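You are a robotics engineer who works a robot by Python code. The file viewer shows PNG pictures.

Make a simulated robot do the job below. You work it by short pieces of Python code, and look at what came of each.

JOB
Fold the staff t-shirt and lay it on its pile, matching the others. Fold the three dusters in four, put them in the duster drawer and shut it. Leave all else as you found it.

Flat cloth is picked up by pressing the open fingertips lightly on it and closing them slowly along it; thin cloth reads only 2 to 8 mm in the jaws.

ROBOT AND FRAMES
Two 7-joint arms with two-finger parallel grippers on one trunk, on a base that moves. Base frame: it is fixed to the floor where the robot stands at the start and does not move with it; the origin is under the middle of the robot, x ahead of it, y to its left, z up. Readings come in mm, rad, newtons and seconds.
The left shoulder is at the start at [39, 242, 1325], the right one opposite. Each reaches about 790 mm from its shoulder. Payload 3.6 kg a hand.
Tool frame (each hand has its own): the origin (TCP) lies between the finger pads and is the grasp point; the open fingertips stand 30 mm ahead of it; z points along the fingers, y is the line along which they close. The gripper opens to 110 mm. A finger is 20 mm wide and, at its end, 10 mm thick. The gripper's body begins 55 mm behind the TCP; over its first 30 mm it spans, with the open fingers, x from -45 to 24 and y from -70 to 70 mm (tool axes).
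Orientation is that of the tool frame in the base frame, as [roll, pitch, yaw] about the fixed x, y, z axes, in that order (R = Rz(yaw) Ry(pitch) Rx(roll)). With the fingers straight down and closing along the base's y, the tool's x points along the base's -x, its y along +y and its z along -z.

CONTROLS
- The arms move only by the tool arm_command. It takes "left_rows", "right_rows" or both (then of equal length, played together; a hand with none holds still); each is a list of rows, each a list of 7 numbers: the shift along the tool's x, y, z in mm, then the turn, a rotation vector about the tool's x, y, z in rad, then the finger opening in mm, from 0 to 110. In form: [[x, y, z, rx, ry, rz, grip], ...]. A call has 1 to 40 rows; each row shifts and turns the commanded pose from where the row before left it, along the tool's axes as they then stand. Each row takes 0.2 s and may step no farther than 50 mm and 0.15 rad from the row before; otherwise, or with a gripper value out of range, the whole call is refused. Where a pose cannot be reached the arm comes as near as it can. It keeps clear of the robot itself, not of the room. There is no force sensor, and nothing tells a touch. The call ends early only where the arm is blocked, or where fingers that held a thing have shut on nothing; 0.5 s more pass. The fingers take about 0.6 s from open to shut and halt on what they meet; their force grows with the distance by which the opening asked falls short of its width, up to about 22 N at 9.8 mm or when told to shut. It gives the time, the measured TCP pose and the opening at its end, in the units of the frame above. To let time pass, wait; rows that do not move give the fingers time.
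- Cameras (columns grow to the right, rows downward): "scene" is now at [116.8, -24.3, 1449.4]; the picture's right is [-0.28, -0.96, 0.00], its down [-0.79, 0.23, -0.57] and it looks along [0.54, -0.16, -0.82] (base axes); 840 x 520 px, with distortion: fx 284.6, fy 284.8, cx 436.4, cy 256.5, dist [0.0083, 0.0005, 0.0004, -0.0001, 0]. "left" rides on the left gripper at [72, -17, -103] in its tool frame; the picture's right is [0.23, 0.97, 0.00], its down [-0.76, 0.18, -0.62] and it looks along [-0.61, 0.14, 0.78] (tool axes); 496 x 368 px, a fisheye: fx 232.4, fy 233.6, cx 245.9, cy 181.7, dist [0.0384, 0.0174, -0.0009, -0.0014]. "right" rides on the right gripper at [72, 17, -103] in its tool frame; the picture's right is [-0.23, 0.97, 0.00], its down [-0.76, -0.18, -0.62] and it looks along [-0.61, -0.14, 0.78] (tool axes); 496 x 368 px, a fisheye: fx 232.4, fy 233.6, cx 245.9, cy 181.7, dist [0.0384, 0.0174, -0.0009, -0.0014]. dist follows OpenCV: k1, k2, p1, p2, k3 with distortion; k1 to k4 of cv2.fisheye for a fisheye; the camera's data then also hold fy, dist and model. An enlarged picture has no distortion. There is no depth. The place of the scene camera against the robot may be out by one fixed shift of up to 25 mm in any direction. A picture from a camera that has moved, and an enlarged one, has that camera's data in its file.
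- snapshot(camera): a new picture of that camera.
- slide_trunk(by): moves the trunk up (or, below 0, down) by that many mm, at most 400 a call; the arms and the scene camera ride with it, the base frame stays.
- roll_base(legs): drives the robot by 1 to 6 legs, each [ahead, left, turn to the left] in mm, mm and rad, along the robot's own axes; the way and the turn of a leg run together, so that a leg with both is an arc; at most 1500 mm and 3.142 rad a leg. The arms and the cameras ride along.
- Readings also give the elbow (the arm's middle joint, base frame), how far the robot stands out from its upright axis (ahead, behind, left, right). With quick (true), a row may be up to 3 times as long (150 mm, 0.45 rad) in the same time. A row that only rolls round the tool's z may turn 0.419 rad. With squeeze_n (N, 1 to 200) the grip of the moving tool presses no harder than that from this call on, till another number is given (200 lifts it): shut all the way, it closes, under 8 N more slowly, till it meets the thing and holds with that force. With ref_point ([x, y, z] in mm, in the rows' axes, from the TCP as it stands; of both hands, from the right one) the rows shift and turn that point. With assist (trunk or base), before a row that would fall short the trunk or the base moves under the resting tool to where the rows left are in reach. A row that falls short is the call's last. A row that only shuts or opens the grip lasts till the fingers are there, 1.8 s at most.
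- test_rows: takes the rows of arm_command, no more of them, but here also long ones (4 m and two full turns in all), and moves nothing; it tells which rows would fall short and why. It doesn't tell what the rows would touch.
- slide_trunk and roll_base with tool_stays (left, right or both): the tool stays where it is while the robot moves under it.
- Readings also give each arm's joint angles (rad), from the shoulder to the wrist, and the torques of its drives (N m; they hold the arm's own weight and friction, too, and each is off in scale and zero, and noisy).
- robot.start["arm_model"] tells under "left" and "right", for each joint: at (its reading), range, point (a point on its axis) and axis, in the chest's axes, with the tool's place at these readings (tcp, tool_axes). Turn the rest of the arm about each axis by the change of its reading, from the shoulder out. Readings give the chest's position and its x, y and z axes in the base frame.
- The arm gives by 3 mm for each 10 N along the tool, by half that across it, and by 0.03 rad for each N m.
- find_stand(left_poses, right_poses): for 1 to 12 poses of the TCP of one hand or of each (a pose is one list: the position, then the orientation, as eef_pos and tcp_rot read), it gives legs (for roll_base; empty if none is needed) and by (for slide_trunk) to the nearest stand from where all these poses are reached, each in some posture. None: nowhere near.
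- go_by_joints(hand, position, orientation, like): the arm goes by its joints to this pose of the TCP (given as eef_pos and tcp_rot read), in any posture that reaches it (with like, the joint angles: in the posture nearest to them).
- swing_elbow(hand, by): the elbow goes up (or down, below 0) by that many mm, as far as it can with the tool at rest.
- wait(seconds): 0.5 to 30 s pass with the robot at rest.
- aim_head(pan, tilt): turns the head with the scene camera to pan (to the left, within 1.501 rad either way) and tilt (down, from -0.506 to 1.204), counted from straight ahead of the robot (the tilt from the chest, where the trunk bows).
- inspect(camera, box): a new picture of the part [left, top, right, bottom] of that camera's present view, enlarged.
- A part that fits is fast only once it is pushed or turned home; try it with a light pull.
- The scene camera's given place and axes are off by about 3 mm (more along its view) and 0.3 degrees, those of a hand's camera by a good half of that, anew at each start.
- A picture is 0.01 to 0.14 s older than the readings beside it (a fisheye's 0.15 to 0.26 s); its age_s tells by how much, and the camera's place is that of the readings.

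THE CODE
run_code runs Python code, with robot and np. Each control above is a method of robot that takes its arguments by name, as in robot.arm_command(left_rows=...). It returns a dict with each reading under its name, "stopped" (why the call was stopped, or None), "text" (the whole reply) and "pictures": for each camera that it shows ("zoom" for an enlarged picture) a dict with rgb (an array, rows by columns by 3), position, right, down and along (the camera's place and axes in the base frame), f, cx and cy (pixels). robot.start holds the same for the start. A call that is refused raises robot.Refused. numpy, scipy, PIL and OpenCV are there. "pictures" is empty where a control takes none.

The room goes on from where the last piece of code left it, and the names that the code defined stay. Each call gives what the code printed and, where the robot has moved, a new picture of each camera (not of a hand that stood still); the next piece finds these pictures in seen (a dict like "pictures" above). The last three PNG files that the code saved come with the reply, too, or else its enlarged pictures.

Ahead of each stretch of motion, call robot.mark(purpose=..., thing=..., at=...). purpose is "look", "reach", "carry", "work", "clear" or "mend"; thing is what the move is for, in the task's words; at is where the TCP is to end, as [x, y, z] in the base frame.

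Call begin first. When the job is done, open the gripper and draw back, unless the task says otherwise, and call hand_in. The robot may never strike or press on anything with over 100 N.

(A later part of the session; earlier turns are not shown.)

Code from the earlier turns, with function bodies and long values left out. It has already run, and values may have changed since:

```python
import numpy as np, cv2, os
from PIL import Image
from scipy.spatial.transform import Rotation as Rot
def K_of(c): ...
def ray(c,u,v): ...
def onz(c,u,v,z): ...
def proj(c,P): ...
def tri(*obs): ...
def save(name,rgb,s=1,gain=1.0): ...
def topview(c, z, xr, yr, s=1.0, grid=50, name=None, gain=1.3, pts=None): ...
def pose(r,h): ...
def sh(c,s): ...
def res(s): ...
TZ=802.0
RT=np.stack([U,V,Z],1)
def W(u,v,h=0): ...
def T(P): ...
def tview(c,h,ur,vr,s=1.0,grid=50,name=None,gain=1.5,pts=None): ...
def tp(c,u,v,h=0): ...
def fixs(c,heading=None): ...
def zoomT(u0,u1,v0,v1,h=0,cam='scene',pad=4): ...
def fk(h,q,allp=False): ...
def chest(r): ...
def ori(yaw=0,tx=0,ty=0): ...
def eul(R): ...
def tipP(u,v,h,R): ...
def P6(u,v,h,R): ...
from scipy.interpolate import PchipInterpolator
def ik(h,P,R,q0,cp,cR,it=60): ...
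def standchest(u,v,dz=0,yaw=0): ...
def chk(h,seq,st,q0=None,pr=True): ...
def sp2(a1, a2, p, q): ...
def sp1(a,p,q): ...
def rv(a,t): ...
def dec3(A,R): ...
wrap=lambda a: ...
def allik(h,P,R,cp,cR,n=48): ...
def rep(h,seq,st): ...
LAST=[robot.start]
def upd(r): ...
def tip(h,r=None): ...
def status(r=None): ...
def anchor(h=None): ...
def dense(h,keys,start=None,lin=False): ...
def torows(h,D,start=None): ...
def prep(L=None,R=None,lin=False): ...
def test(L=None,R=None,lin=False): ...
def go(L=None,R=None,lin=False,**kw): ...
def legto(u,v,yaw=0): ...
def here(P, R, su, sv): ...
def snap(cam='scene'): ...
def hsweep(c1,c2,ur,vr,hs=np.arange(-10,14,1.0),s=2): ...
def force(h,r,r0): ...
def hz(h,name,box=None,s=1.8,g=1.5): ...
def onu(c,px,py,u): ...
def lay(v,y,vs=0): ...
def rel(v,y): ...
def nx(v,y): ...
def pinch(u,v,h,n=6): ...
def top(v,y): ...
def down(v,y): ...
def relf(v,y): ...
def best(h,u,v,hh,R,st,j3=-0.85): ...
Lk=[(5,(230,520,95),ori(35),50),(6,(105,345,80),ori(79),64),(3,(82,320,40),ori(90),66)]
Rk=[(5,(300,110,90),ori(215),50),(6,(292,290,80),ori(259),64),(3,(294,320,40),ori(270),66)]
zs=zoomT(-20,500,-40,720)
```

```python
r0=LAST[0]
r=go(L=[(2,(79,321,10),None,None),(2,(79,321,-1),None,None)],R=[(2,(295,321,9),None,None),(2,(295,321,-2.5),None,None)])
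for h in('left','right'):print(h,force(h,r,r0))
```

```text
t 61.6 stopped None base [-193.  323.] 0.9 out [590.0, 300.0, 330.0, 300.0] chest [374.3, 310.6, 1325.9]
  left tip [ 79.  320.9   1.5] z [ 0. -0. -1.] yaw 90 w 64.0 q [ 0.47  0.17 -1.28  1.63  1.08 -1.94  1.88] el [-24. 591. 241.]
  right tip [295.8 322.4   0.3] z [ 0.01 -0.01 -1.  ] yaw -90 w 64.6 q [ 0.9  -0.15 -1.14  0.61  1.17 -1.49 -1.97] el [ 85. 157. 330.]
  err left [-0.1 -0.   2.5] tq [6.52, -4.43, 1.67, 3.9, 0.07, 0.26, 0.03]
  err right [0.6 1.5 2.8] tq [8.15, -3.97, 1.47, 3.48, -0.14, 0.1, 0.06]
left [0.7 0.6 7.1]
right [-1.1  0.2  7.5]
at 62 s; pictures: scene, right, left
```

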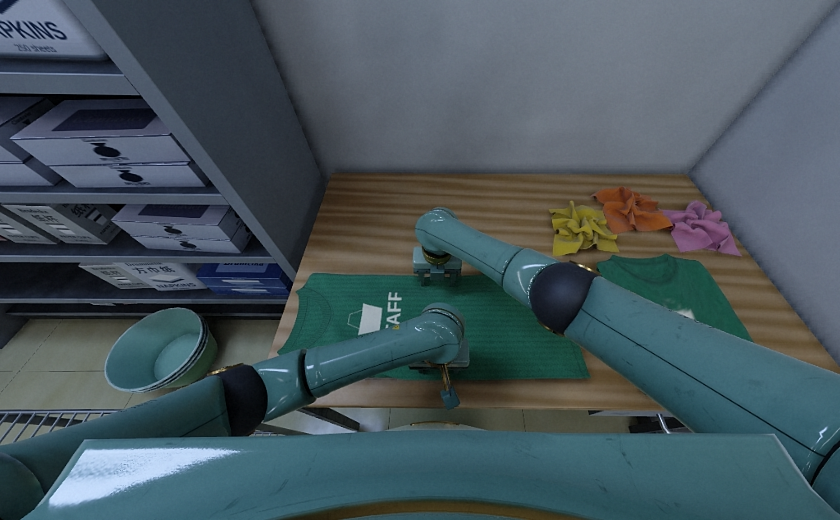

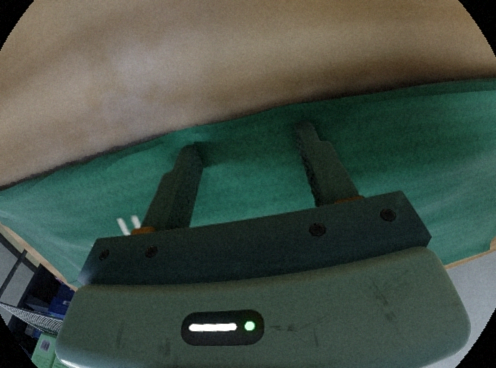

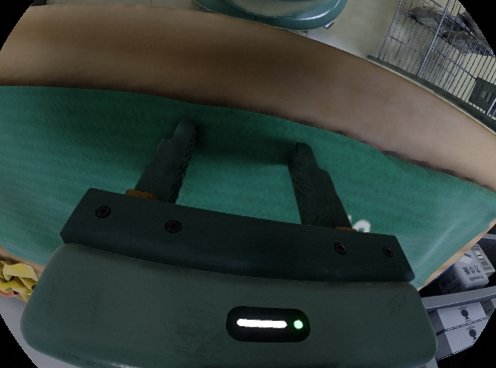

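```python
k=[(4,None,None,20),(1,None,None,0)]
r=go(L=k,R=k)
hz('left','b.png',s=1.5,g=2);hz('right','c.png',s=1.5,g=2);
z=robot.inspect(camera='scene',box=[250,220,620,420])['pictures']['zoom'];save('a.png',z['rgb'],1.5,1.6)
```

```text
t 68.7 stopped None base [-193.  323.] 0.9 out [590.0, 300.0, 330.0, 300.0] chest [374.4, 310.7, 1325.8]
  left tip [ 78.9 321.    1.6] z [ 0. -0. -1.] yaw 90 w 5.4 q [ 0.47  0.17 -1.28  1.63  1.07 -1.94  1.88] el [-24. 591. 241.]
  right tip [295.8 322.2   0.4] z [ 0. -0. -1.] yaw -90 w 8.4 q [ 0.9  -0.15 -1.14  0.6   1.17 -1.49 -1.97] el [ 85. 158. 331.]
  err left [-0.2  0.1  2.6] tq [6.3, -5.35, 1.46, 4.03, 0.35, 0.37, 0.0]
  err right [0.7 1.3 2.9] tq [7.89, -4.16, 1.44, 3.22, -0.12, 0.25, 0.04]
at 69 s; pictures: scene, right, left, b.png, c.png, a.png
```

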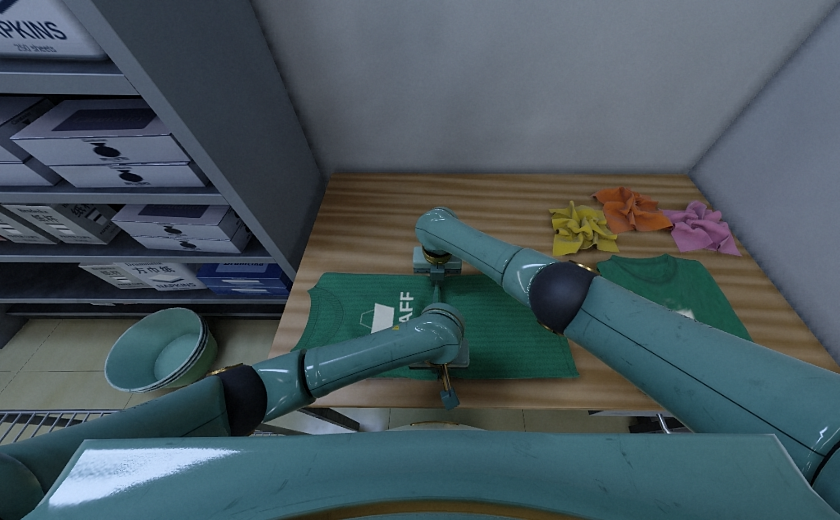

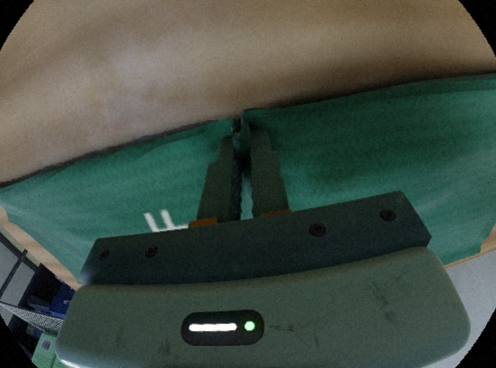

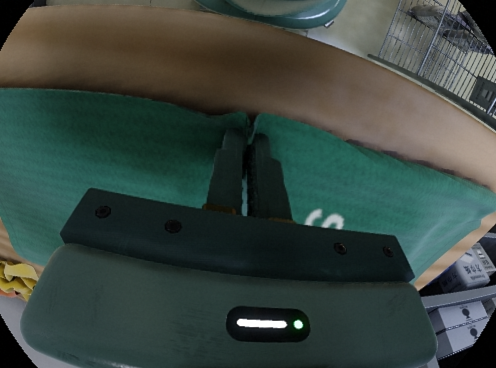

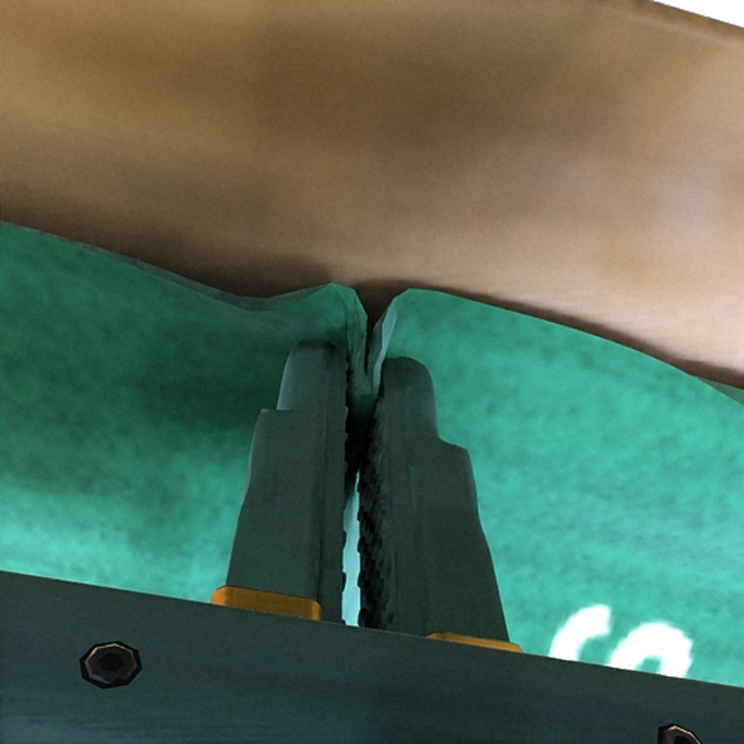

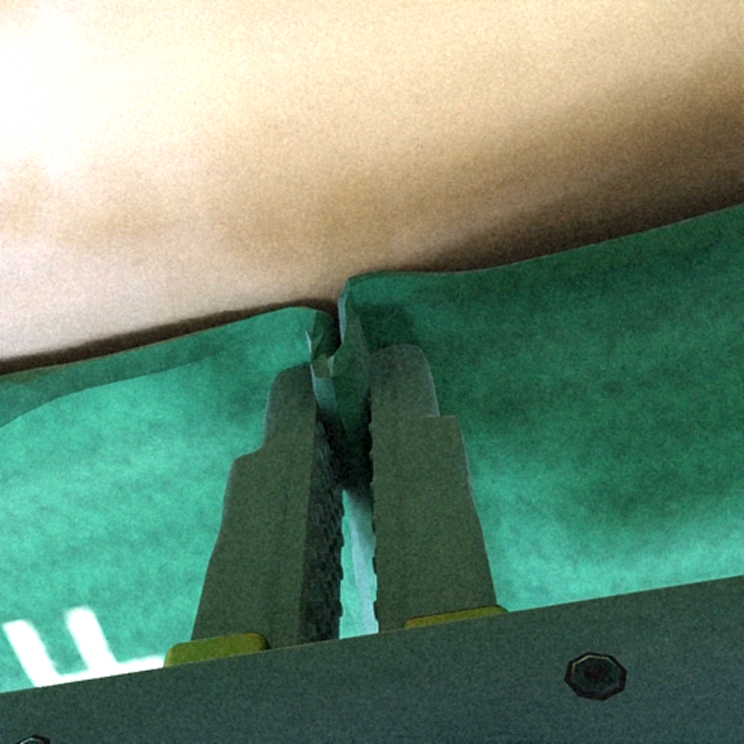

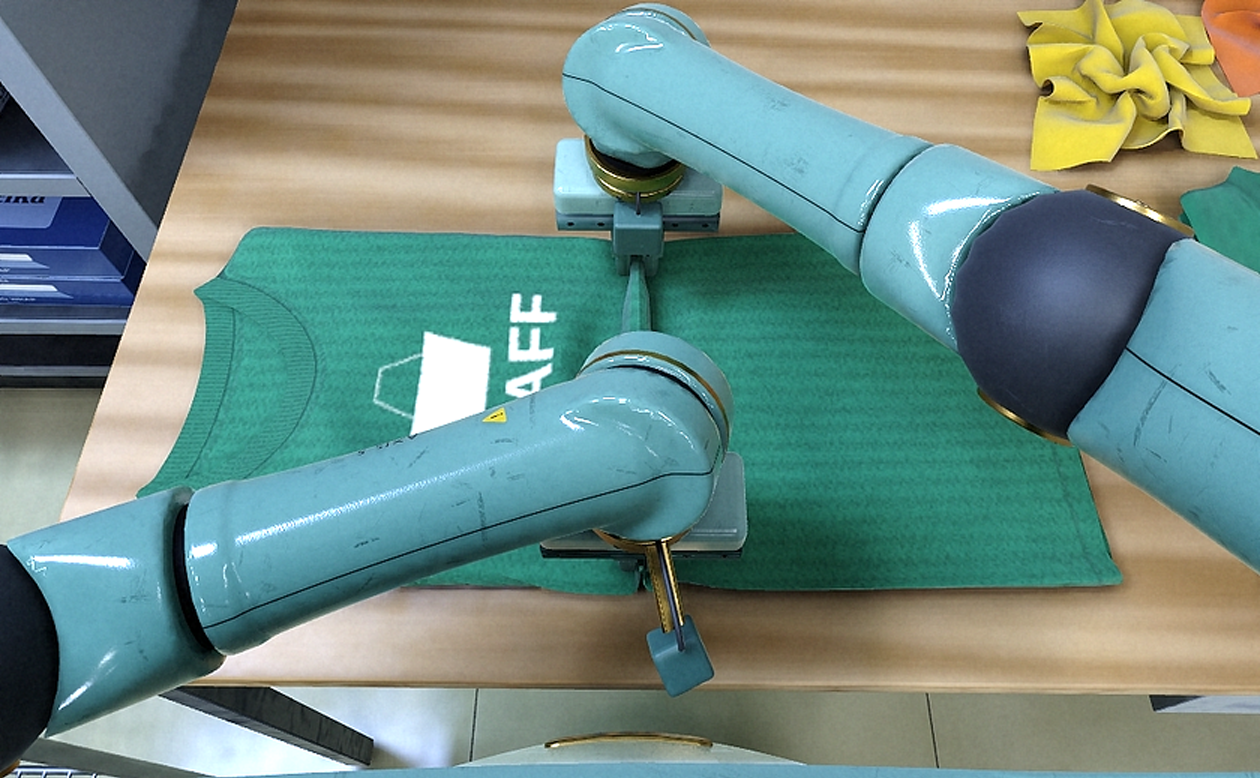

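```python
def pair(c,phi,tilt,half=109.0):
    # two hands about the centre c; phi=0: left hand on +v, closing along u
    a=np.radians(phi);d=np.array([-np.sin(a),np.cos(a),0])*half;Rz=RT@Rot.from_euler('z',a).as_matrix()@RT.T
    return (np.array(c)+d,Rz@ori(0,tilt)),(np.array(c)-d,Rz@ori(180,tilt))
def pk(keys,half=109.0):
    L=[];R=[]
    for n,c,phi,tilt,g in keys:
        (a,Ra),(b,Rb)=pair(c,phi,tilt,half);L.append((n,a,Ra,g));R.append((n,b,Rb,g))
    return dict(L=L,R=R)
def fine(keys,c0,phi0,t0):
    ts=np.cumsum([0]+[k[0] for k in keys]);X=np.array([list(c0)+[phi0,t0]]+[list(k[1])+[k[2],k[3]] for k in keys],float)
    Y=PchipInterpolator(ts,X)(np.arange(1,ts[-1]+1));return [(1,y[:3],y[3],y[4],None) for y in Y]
K=fine([(3,(190,321,45),90,0,None),(4,(215,321,160),86,0,None),(4,(270,318,280),70,4,None),(4,(350,305,370),45,14,None),(5,(440,285,400),15,28,None)],(187,321,-1.5),90,0)
test(**pk(K))
robot.mark(purpose='carry',thing='staff t-shirt',at=[float(x) for x in tipP(45,-125,48,ori(0,35))])
```

```text
20 rows: every row is in reach
at 69 s; pictures: scene
```

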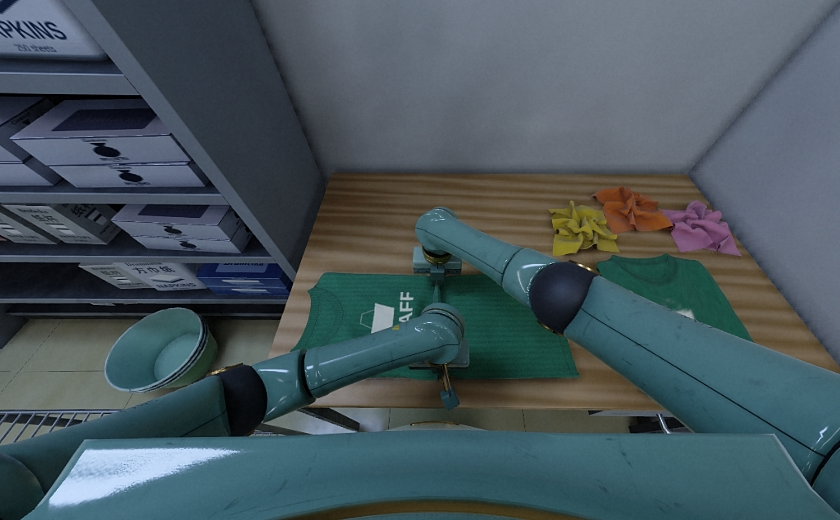

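```python
r=go(**pk(K))
z=robot.inspect(camera='scene',box=[300,60,600,300])['pictures']['zoom'];save('a.png',z['rgb'],1.5,1.8)
hz('left','b.png',box=[170,30,350,230],s=1.6,g=2);hz('right','c.png',box=[150,30,330,230],s=1.6,g=2);
```

```text
t 74.1 stopped None base [-193.  323.] 0.9 out [670.0, 300.0, 330.0, 390.0] chest [375.7, 310.6, 1325.3]
  left tip [411.6 390.2 399.5] z [ 0.45  0.12 -0.88] yaw 15 w 5.2 q [ 1.47  0.12 -1.07  1.29  1.61 -2.29  0.42] el [154. 582. 488.]
  right tip [468.8 180.4 399.4] z [ 0.45  0.12 -0.88] yaw -165 w 8.0 q [ 1.36  0.29 -0.78  1.2   1.49 -2.01 -0.56] el [151.  16. 464.]
  err left [-0.2 -0.2 -0.5] tq [19.05, -0.67, 4.09, 2.14, -0.53, -0.03, -0.03]
  err right [ 0.6  0.8 -0.6] tq [13.11, 0.85, 4.45, 5.29, -0.22, 0.17, 0.08]
at 76 s; pictures: scene, right, left, a.png, b.png, c.png
```

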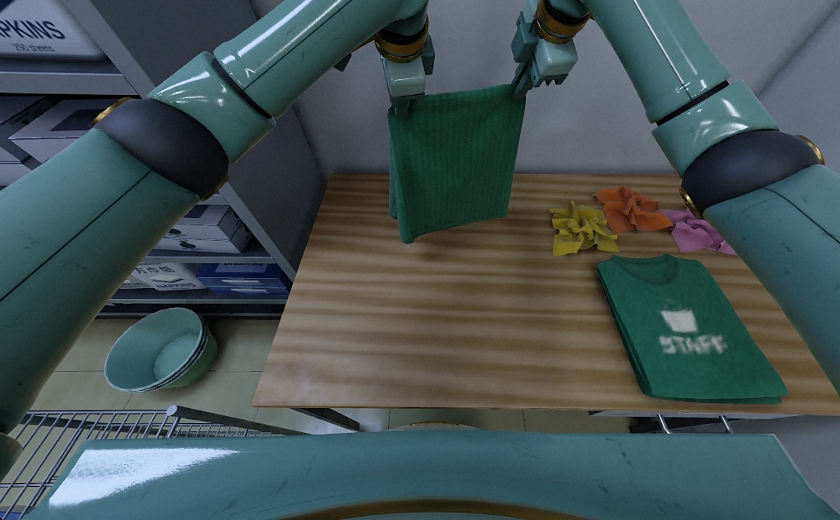

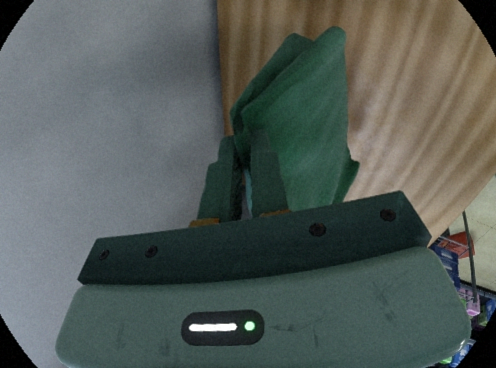

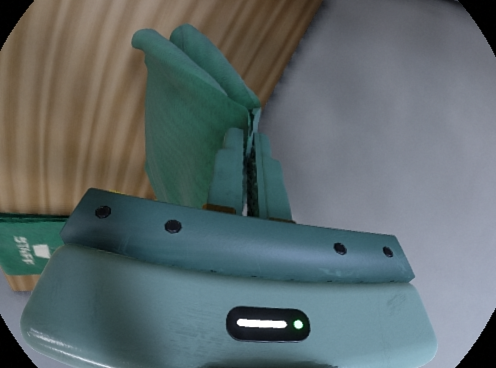

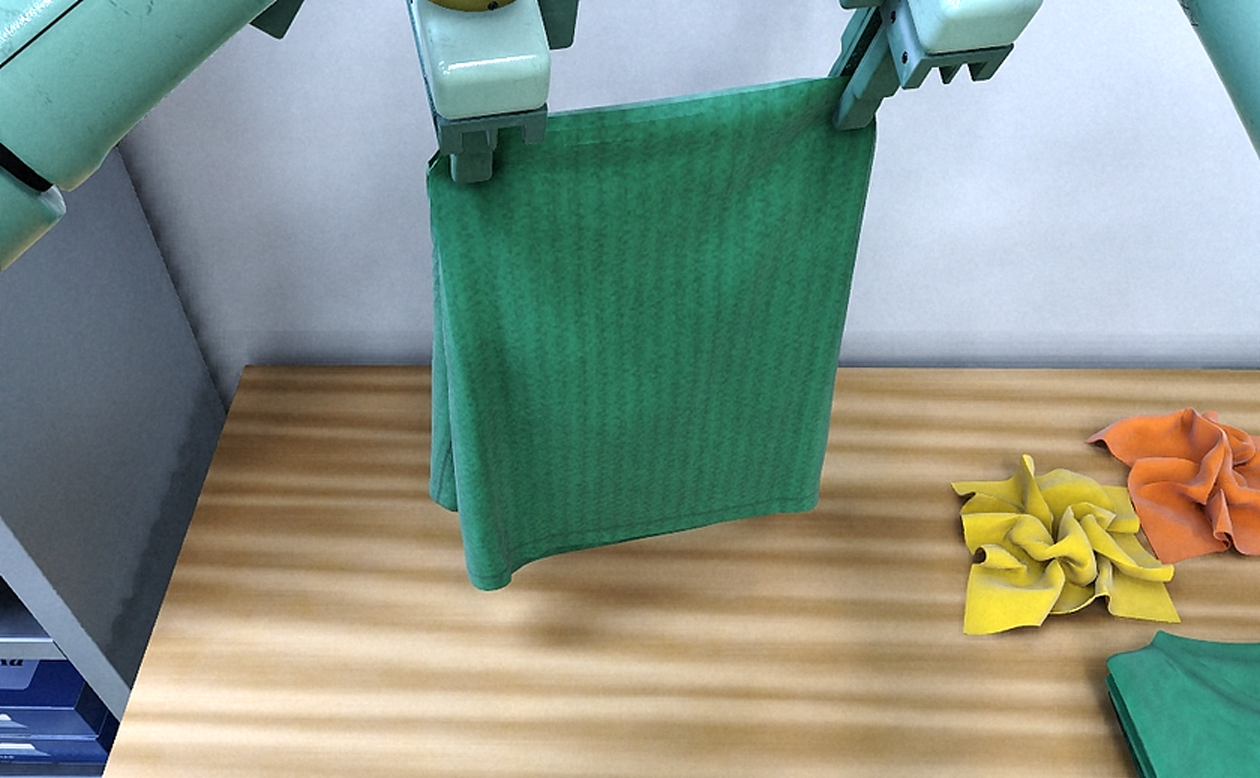

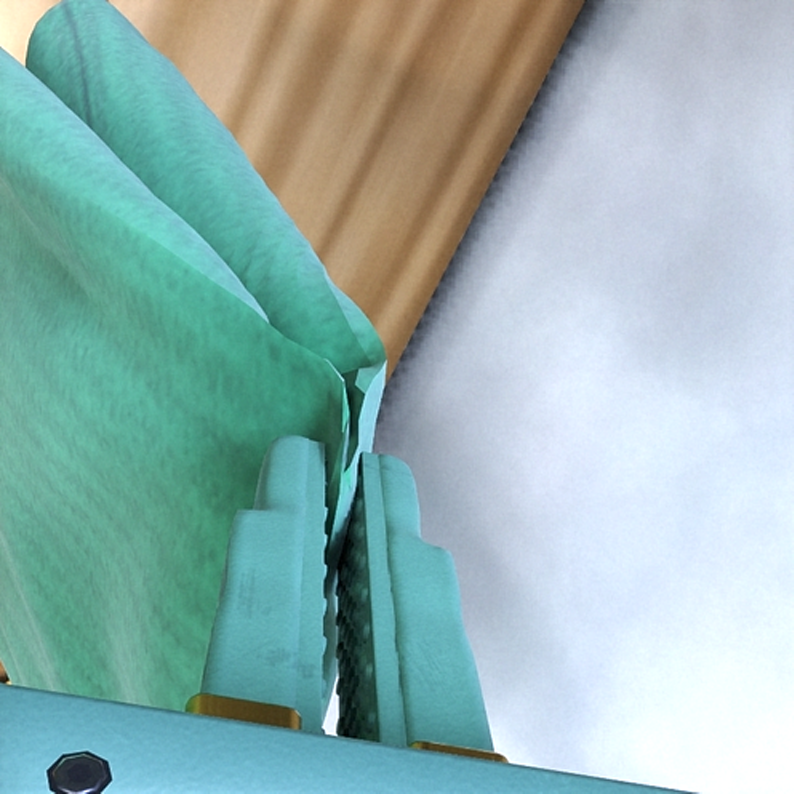

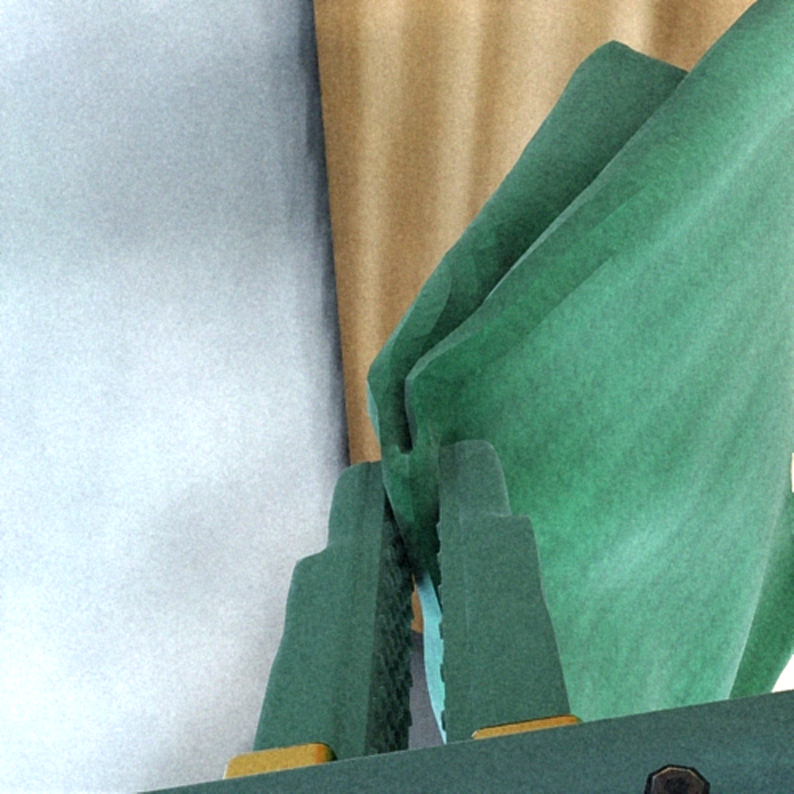

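```python
leg=legto(-270,-20,-15);print(leg)
r=upd(robot.roll_base(legs=[leg]));anchor();status()
zs=zoomT(-100,450,-560,0,h=30);tview(zs,33,(-100,500),(-600,20),s=1.6,name='a.png')
z=robot.inspect(camera='scene',box=[300,60,620,330])['pictures']['zoom'];save('b.png',z['rgb'],1.5,1.8)
```

```text
[-34.338819351688926, -350.5649656902492, -0.2767315469713706]
t 79.4 stopped None base [-267.  -19.] -14.8 out [670.0, 290.0, 330.0, 390.0] chest [322.9, -40.1, 1325.2]
  left tip [ 330.9 -117.3  399.3] z [ 0.47 -0.   -0.88] yaw -1 w 5.2 q [ 1.47  0.12 -1.07  1.29  1.61 -2.29  0.42] el [135. 136. 488.]
  right tip [ 328.7 -334.8  399.8] z [ 0.47 -0.01 -0.88] yaw 179 w 8.0 q [ 1.36  0.29 -0.78  1.2   1.49 -2.01 -0.56] el [ -22. -408.  464.]
at 80 s; pictures: scene, right, left, a.png, b.png
```

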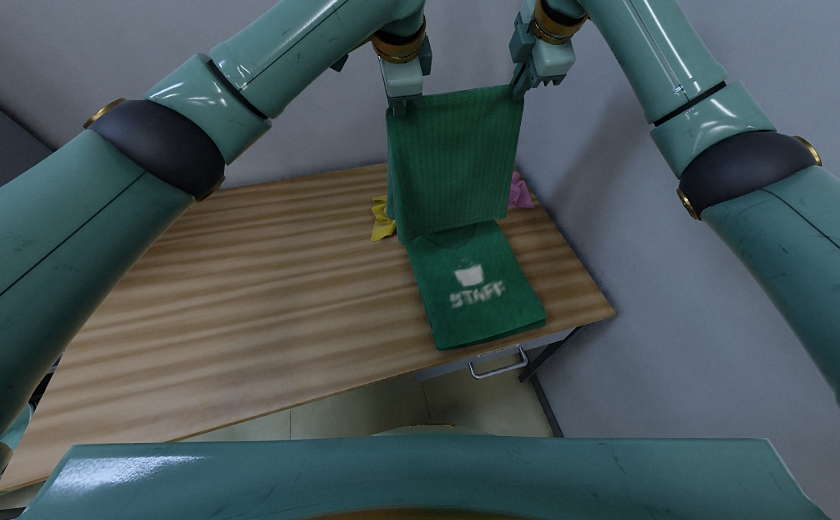

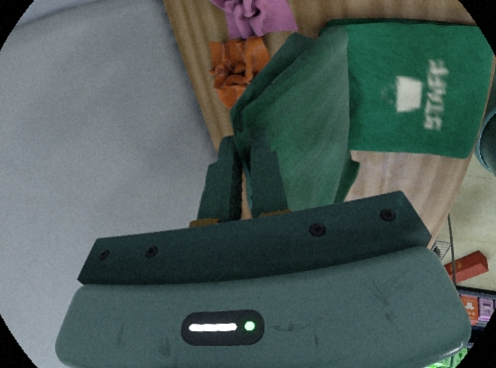

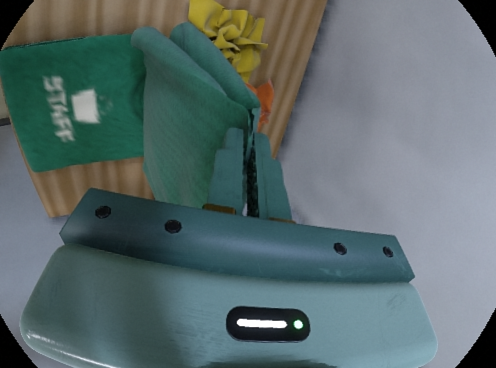

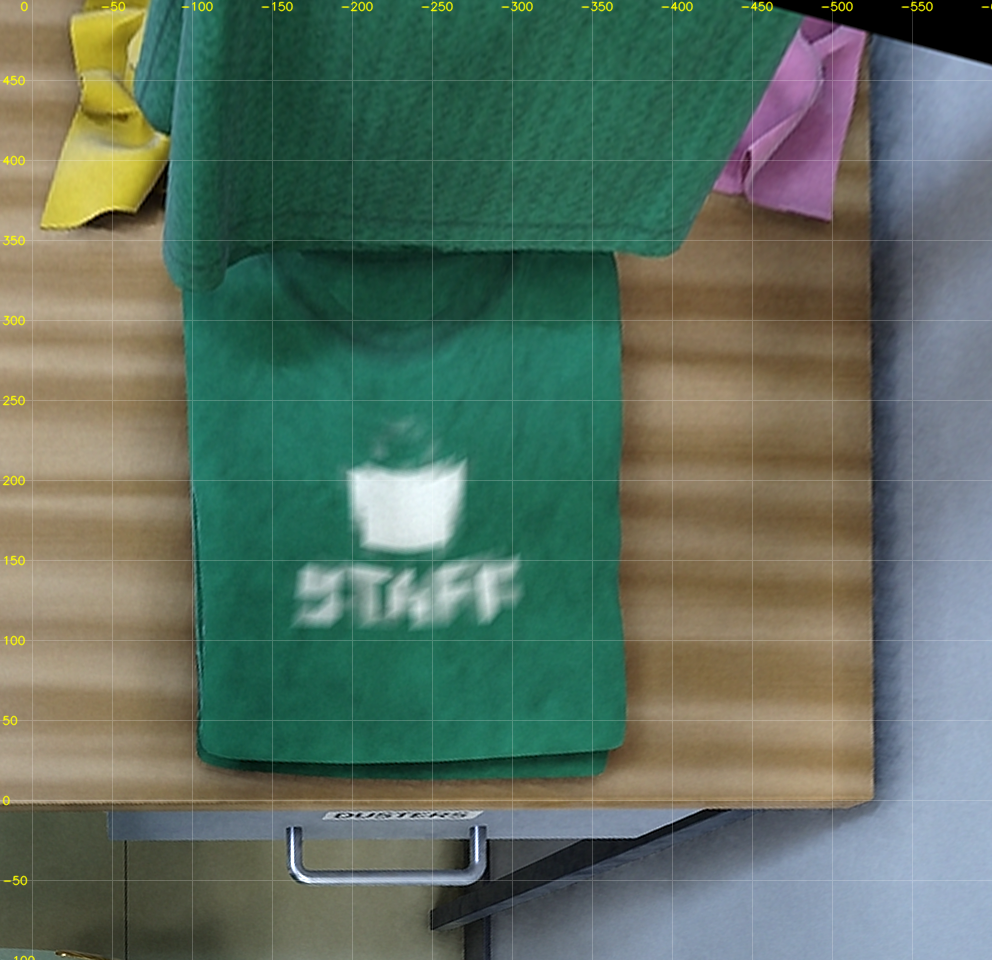

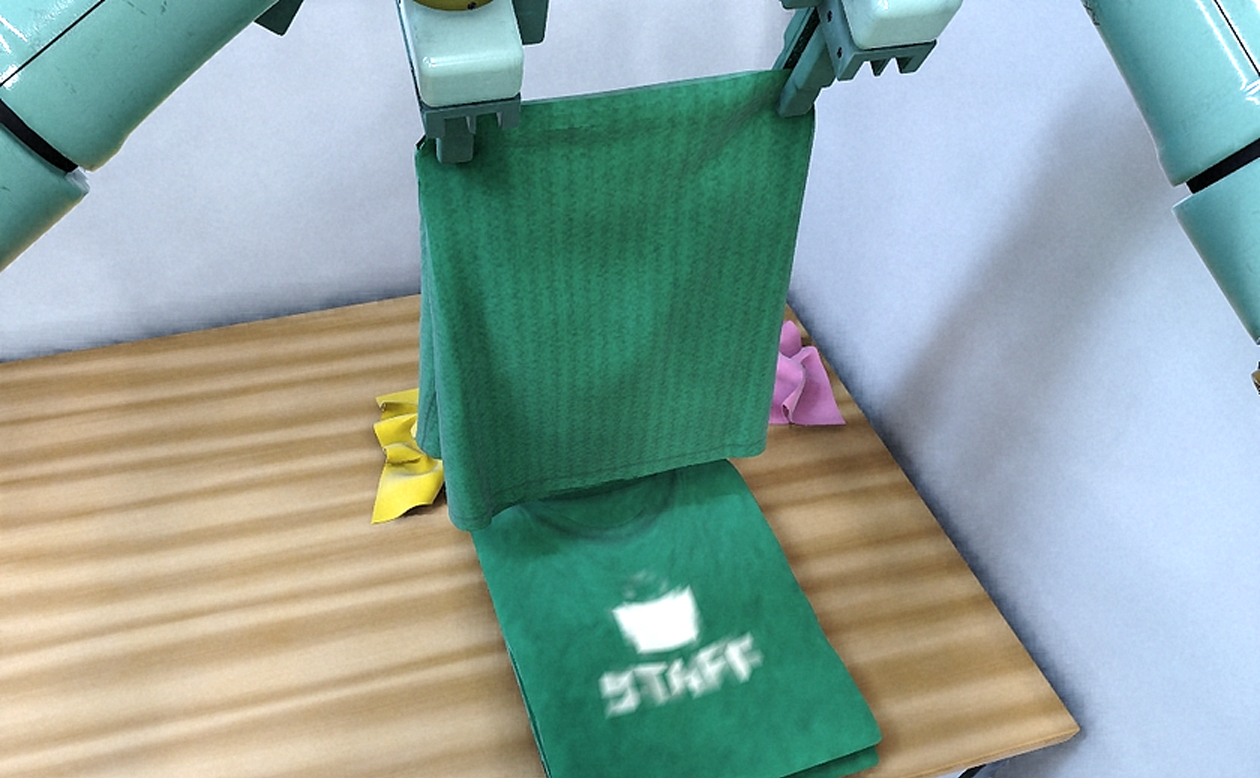

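```python
cl=snap('left');cr=snap('right');zf_=fixs(z)
def ttri(*o):
    P,e=tri(*o);return T(P).round(),e
print('hem L',ttri((cl,137,36),(zf_,468/1.5,528/1.5)),'hem R',ttri((cr,338,29),(zf_,765/1.5,450/1.5)),'sh L',ttri((cl,183,26),(zf_,428/1.5,452/1.5)))
tview(cl,33,(-50,400),(-450,0),s=1.6,name='a.png');tview(cr,33,(-50,400),(-450,0),s=1.6,name='b.png')
K=fine([(2,(355,-231,372),0,28,None),(2,(362,-233,335),0,28,None),(2,(318,-233,296),0,29,None),(5,(190,-233,172),0,32,None),(4,(98,-233,82),0,36,None),(3,(54,-233,48),0,38,None)],(330,-226,399.5),-0.6,28)
test(**pk(K))
```

```text
hem L (array([286., -92.,  87.]), [2.5, 2.5]) hem R (array([ 309., -373.,   83.]), [1.7, 1.7]) sh L (array([355., -71., 116.]), [0.7, 0.7])
18 rows: every row is in reach
at 81 s; pictures: scene, a.png, b.png
```

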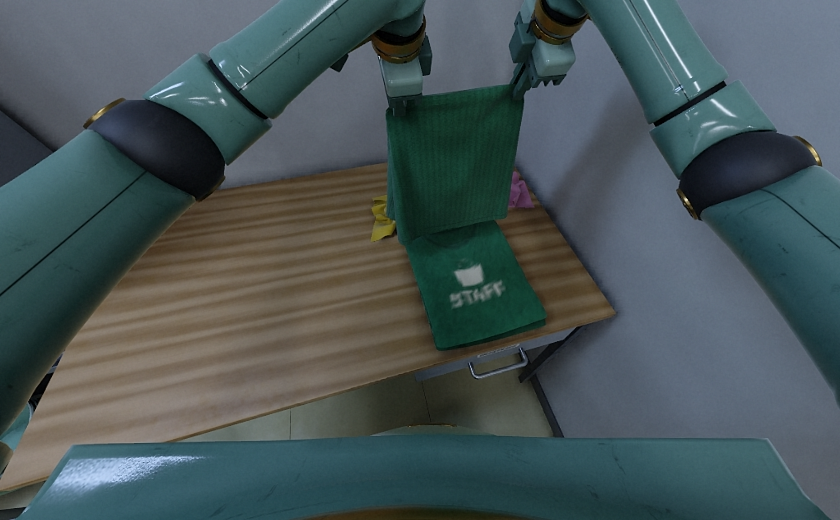

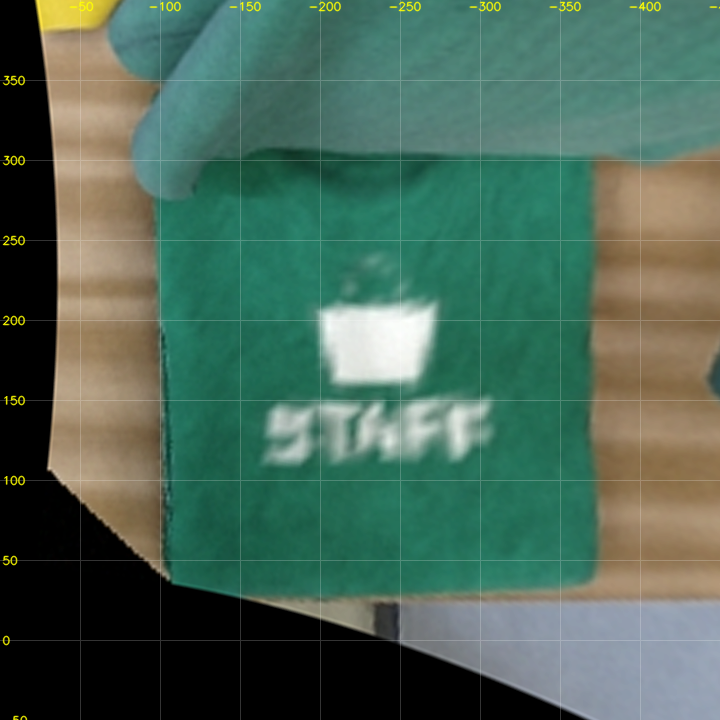

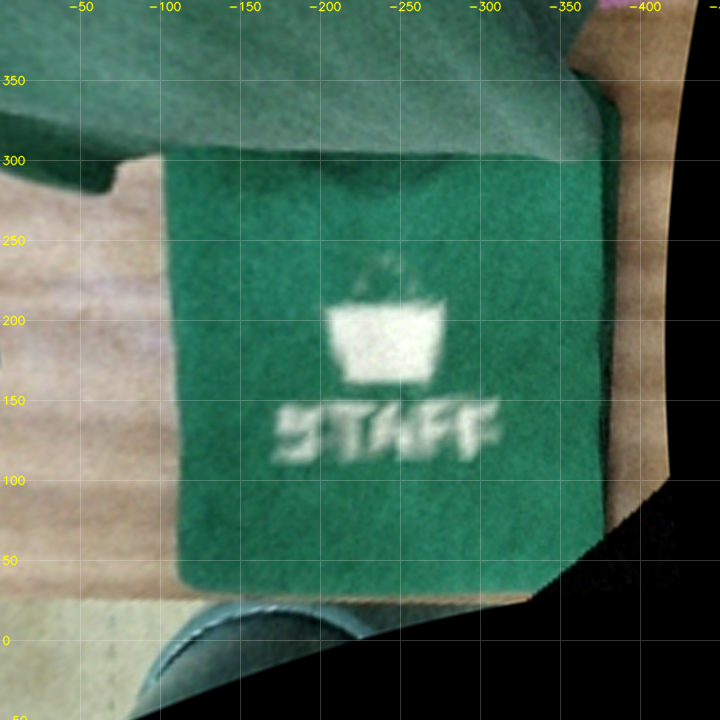

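```python
K=fine([(3,(378,-236,384),0,31,None),(2,(388,-238,354),0,32,None),(2,(345,-238,320),0,32,None),(5,(205,-238,190),0,33,None),(4,(104,-238,90),0,36,None),(3,(56,-238,50),0,38,None)],(330,-226,399.5),-0.6,28)
t=test(**pk(K))
if 'every row' in t['text']:
    r=go(**pk(K))
    zs=zoomT(-60,480,-560,0,h=45);tview(zs,48,(-60,500),(-560,20),s=1.6,name='a.png')
    hz('left','b.png',box=[200,20,470,230],s=1.7,g=1.6);hz('right','c.png',box=[30,20,300,230],s=1.7,g=2);
```

```text
19 rows: every row is in reach
t 84.9 stopped None base [-267.  -19.] -14.8 out [420.0, 290.0, 300.0, 540.0] chest [322.6, -40.4, 1325.2]
  left tip [  55.5 -129.6   50.2] z [ 0.62 -0.   -0.79] yaw 0 w 5.2 q [ 0.69  0.05 -1.7   1.62  0.75 -2.14  1.08] el [  5. 144. 269.]
  right tip [  55.8 -346.4   50.3] z [ 0.62 -0.   -0.79] yaw 180 w 8.0 q [ 0.13  0.88 -0.83  1.99  0.4  -0.99 -0.47] el [-317. -490.  308.]
  err left [-0.6 -0.5  0.2] tq [8.03, -8.01, 2.98, 4.48, -0.28, -0.14, 0.01]
  err right [-0.2  0.6  0.3] tq [4.37, 7.89, 3.51, 6.54, -0.25, 0.08, 0.02]
at 85 s; pictures: scene, right, left, a.png, b.png, c.png
```

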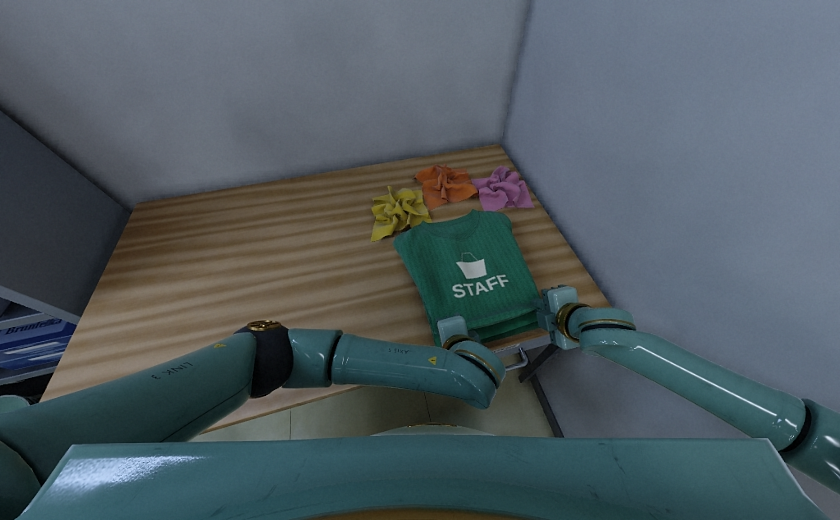

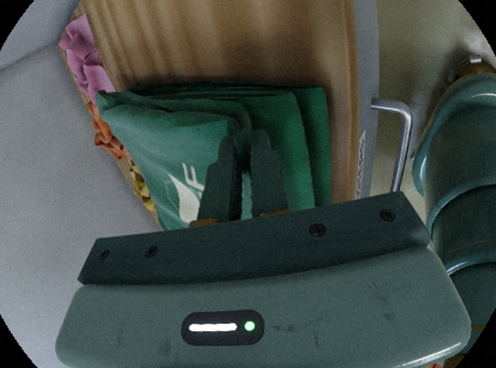

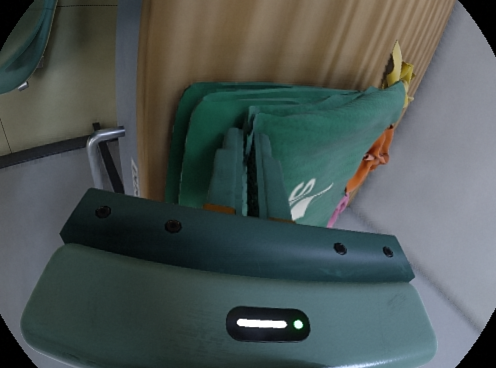

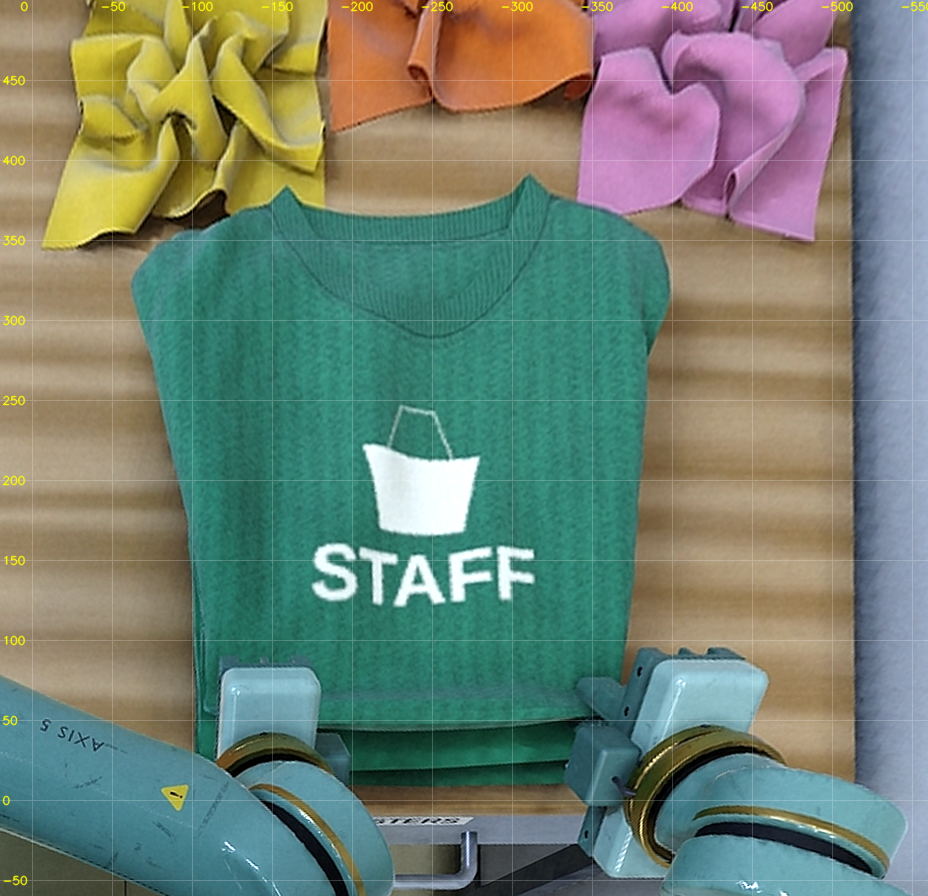

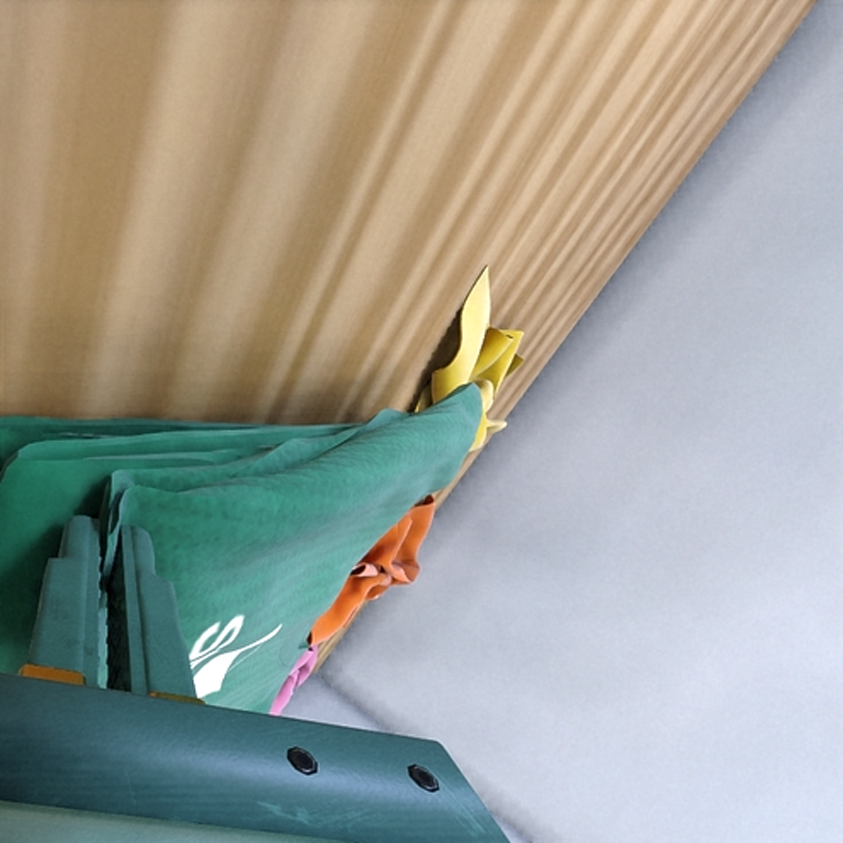

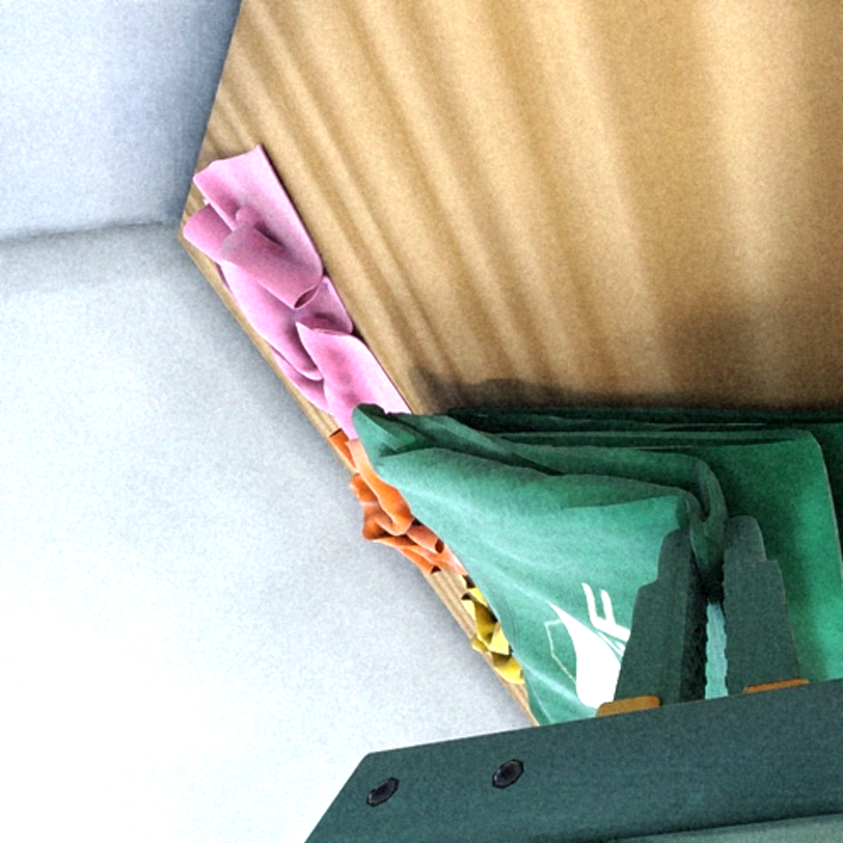

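```python
c=snap();
def onv(c,px,py,v):
    o,d=ray(c,px,py);o=T(o);d=d@RT;return (o+d*(v-o[1])/d[1]).round()
z=fixs(robot.inspect(camera='scene',box=[490,280,650,450])['pictures']['zoom']);save('a.png',z['rgb'],1.5,2.0)
tview(c,-802,(-500,400),(-800,-200),s=1.0,name='b.png',gain=2.2)
z5=fixs(robot.inspect(camera='scene',box=[380,195,550,300])['pictures']['zoom']);save('c.png',z5['rgb'],1.6,1.8)
```

```text
at 85 s; pictures: a.png, b.png, c.png
```

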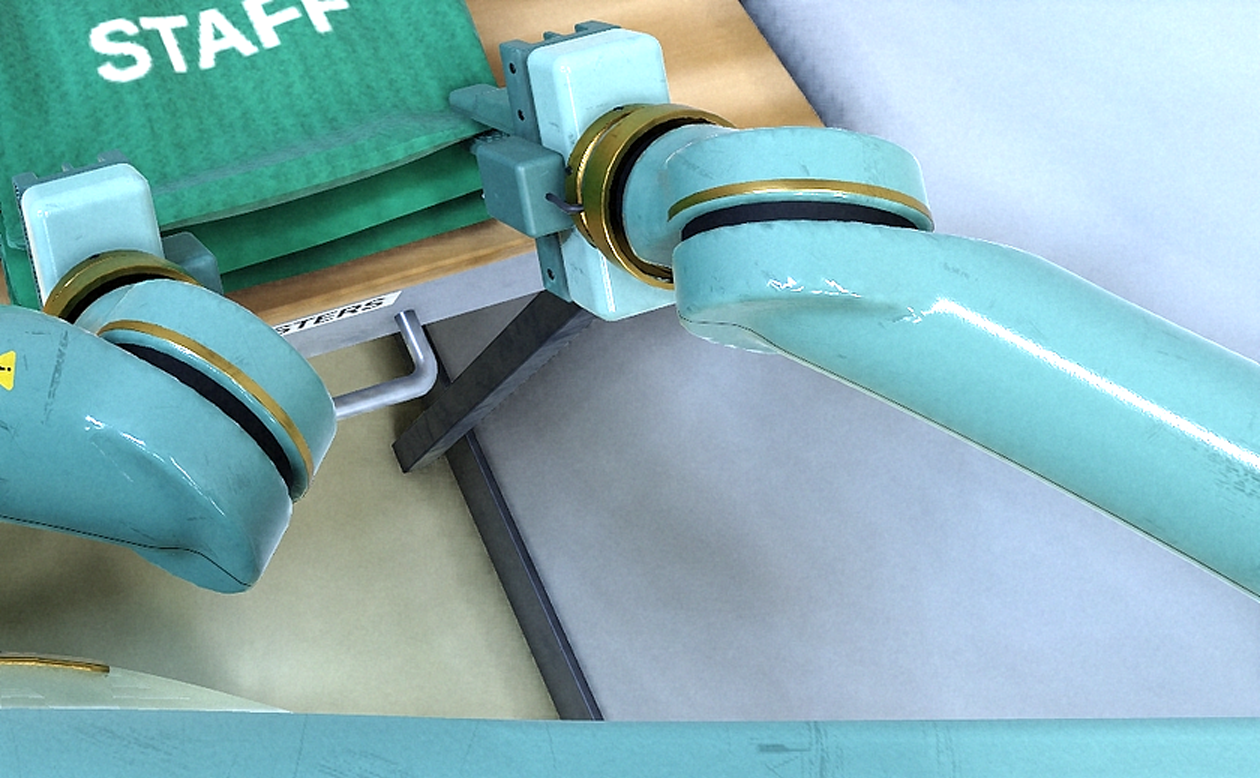

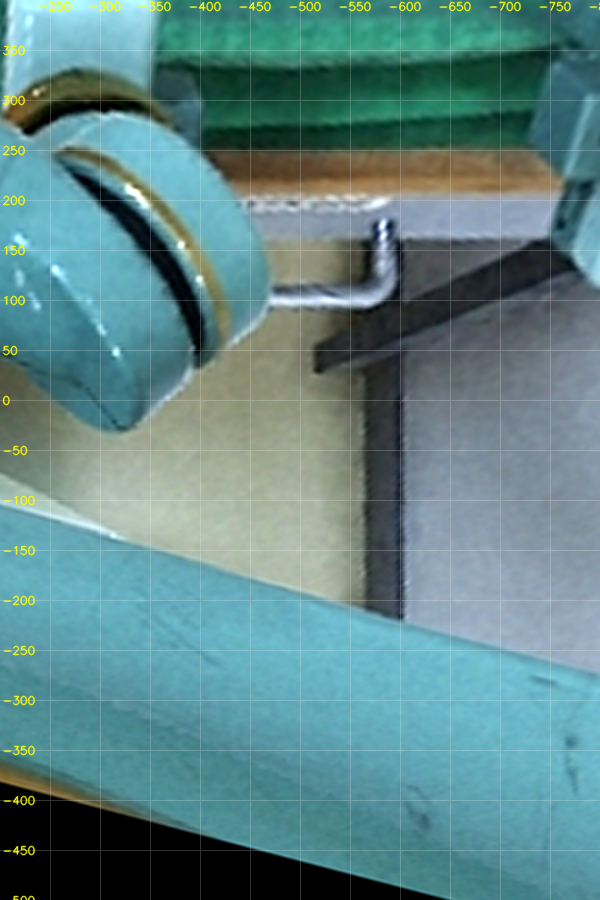

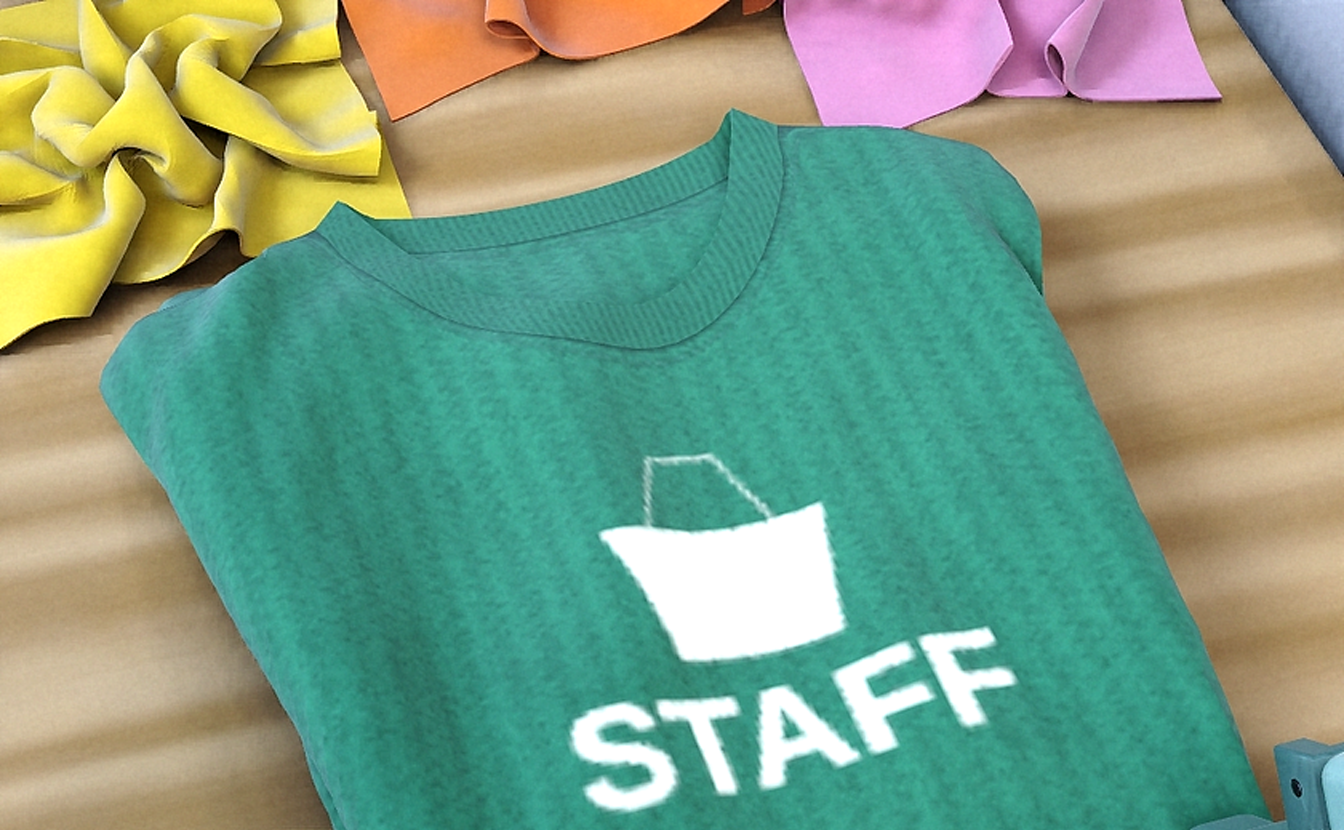

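```python
zl=hz('left','a.png',box=[290,50,430,190],s=2,g=1.7);zr=hz('right','b.png',box=[70,60,210,200],s=2,g=2.2)
for z_,n,g in((zl,'a.png',1.7),(zr,'b.png',2.2)):
    im=np.clip(z_['rgb']*g,0,255).astype(np.uint8);im=cv2.resize(im,None,fx=2,fy=2)
    for (px,py),col in(((102,380),(255,0,0)),((1040,215),(255,255,0)),((338,203),(0,0,255)),((733,110),(255,0,255))):
        for h in range(30,100,10):
            uv=proj(z_,onz(z5,px/1.6,py/1.6,TZ+h))[0]*2
            if np.isfinite(uv).all() and abs(uv).max()<3000:
                cv2.circle(im,(int(uv[0]),int(uv[1])),3,col,-1);cv2.putText(im,str(h),(int(uv[0])+4,int(uv[1])),0,0.4,col,1)
    Image.fromarray(im).save(n)
for (px,py) in((102,380),(1040,215),(338,203),(733,110)): print([tp(z5,px/1.6,py/1.6,h)[:2] for h in(40,60,80)])
```

```text
[array([331.1, -63.6]), array([314.9, -63.2]), array([298.7, -62.9])]
[array([ 318.2, -404. ]), array([ 302.4, -392.4]), array([ 286.6, -380.8])]
[array([ 389.6, -160.4]), array([ 371.5, -156.9]), array([ 353.3, -153.4])]
[array([ 397. , -314.4]), array([ 378.6, -305.7]), array([ 360.2, -297.1])]
at 85 s; pictures: a.png, b.png
```

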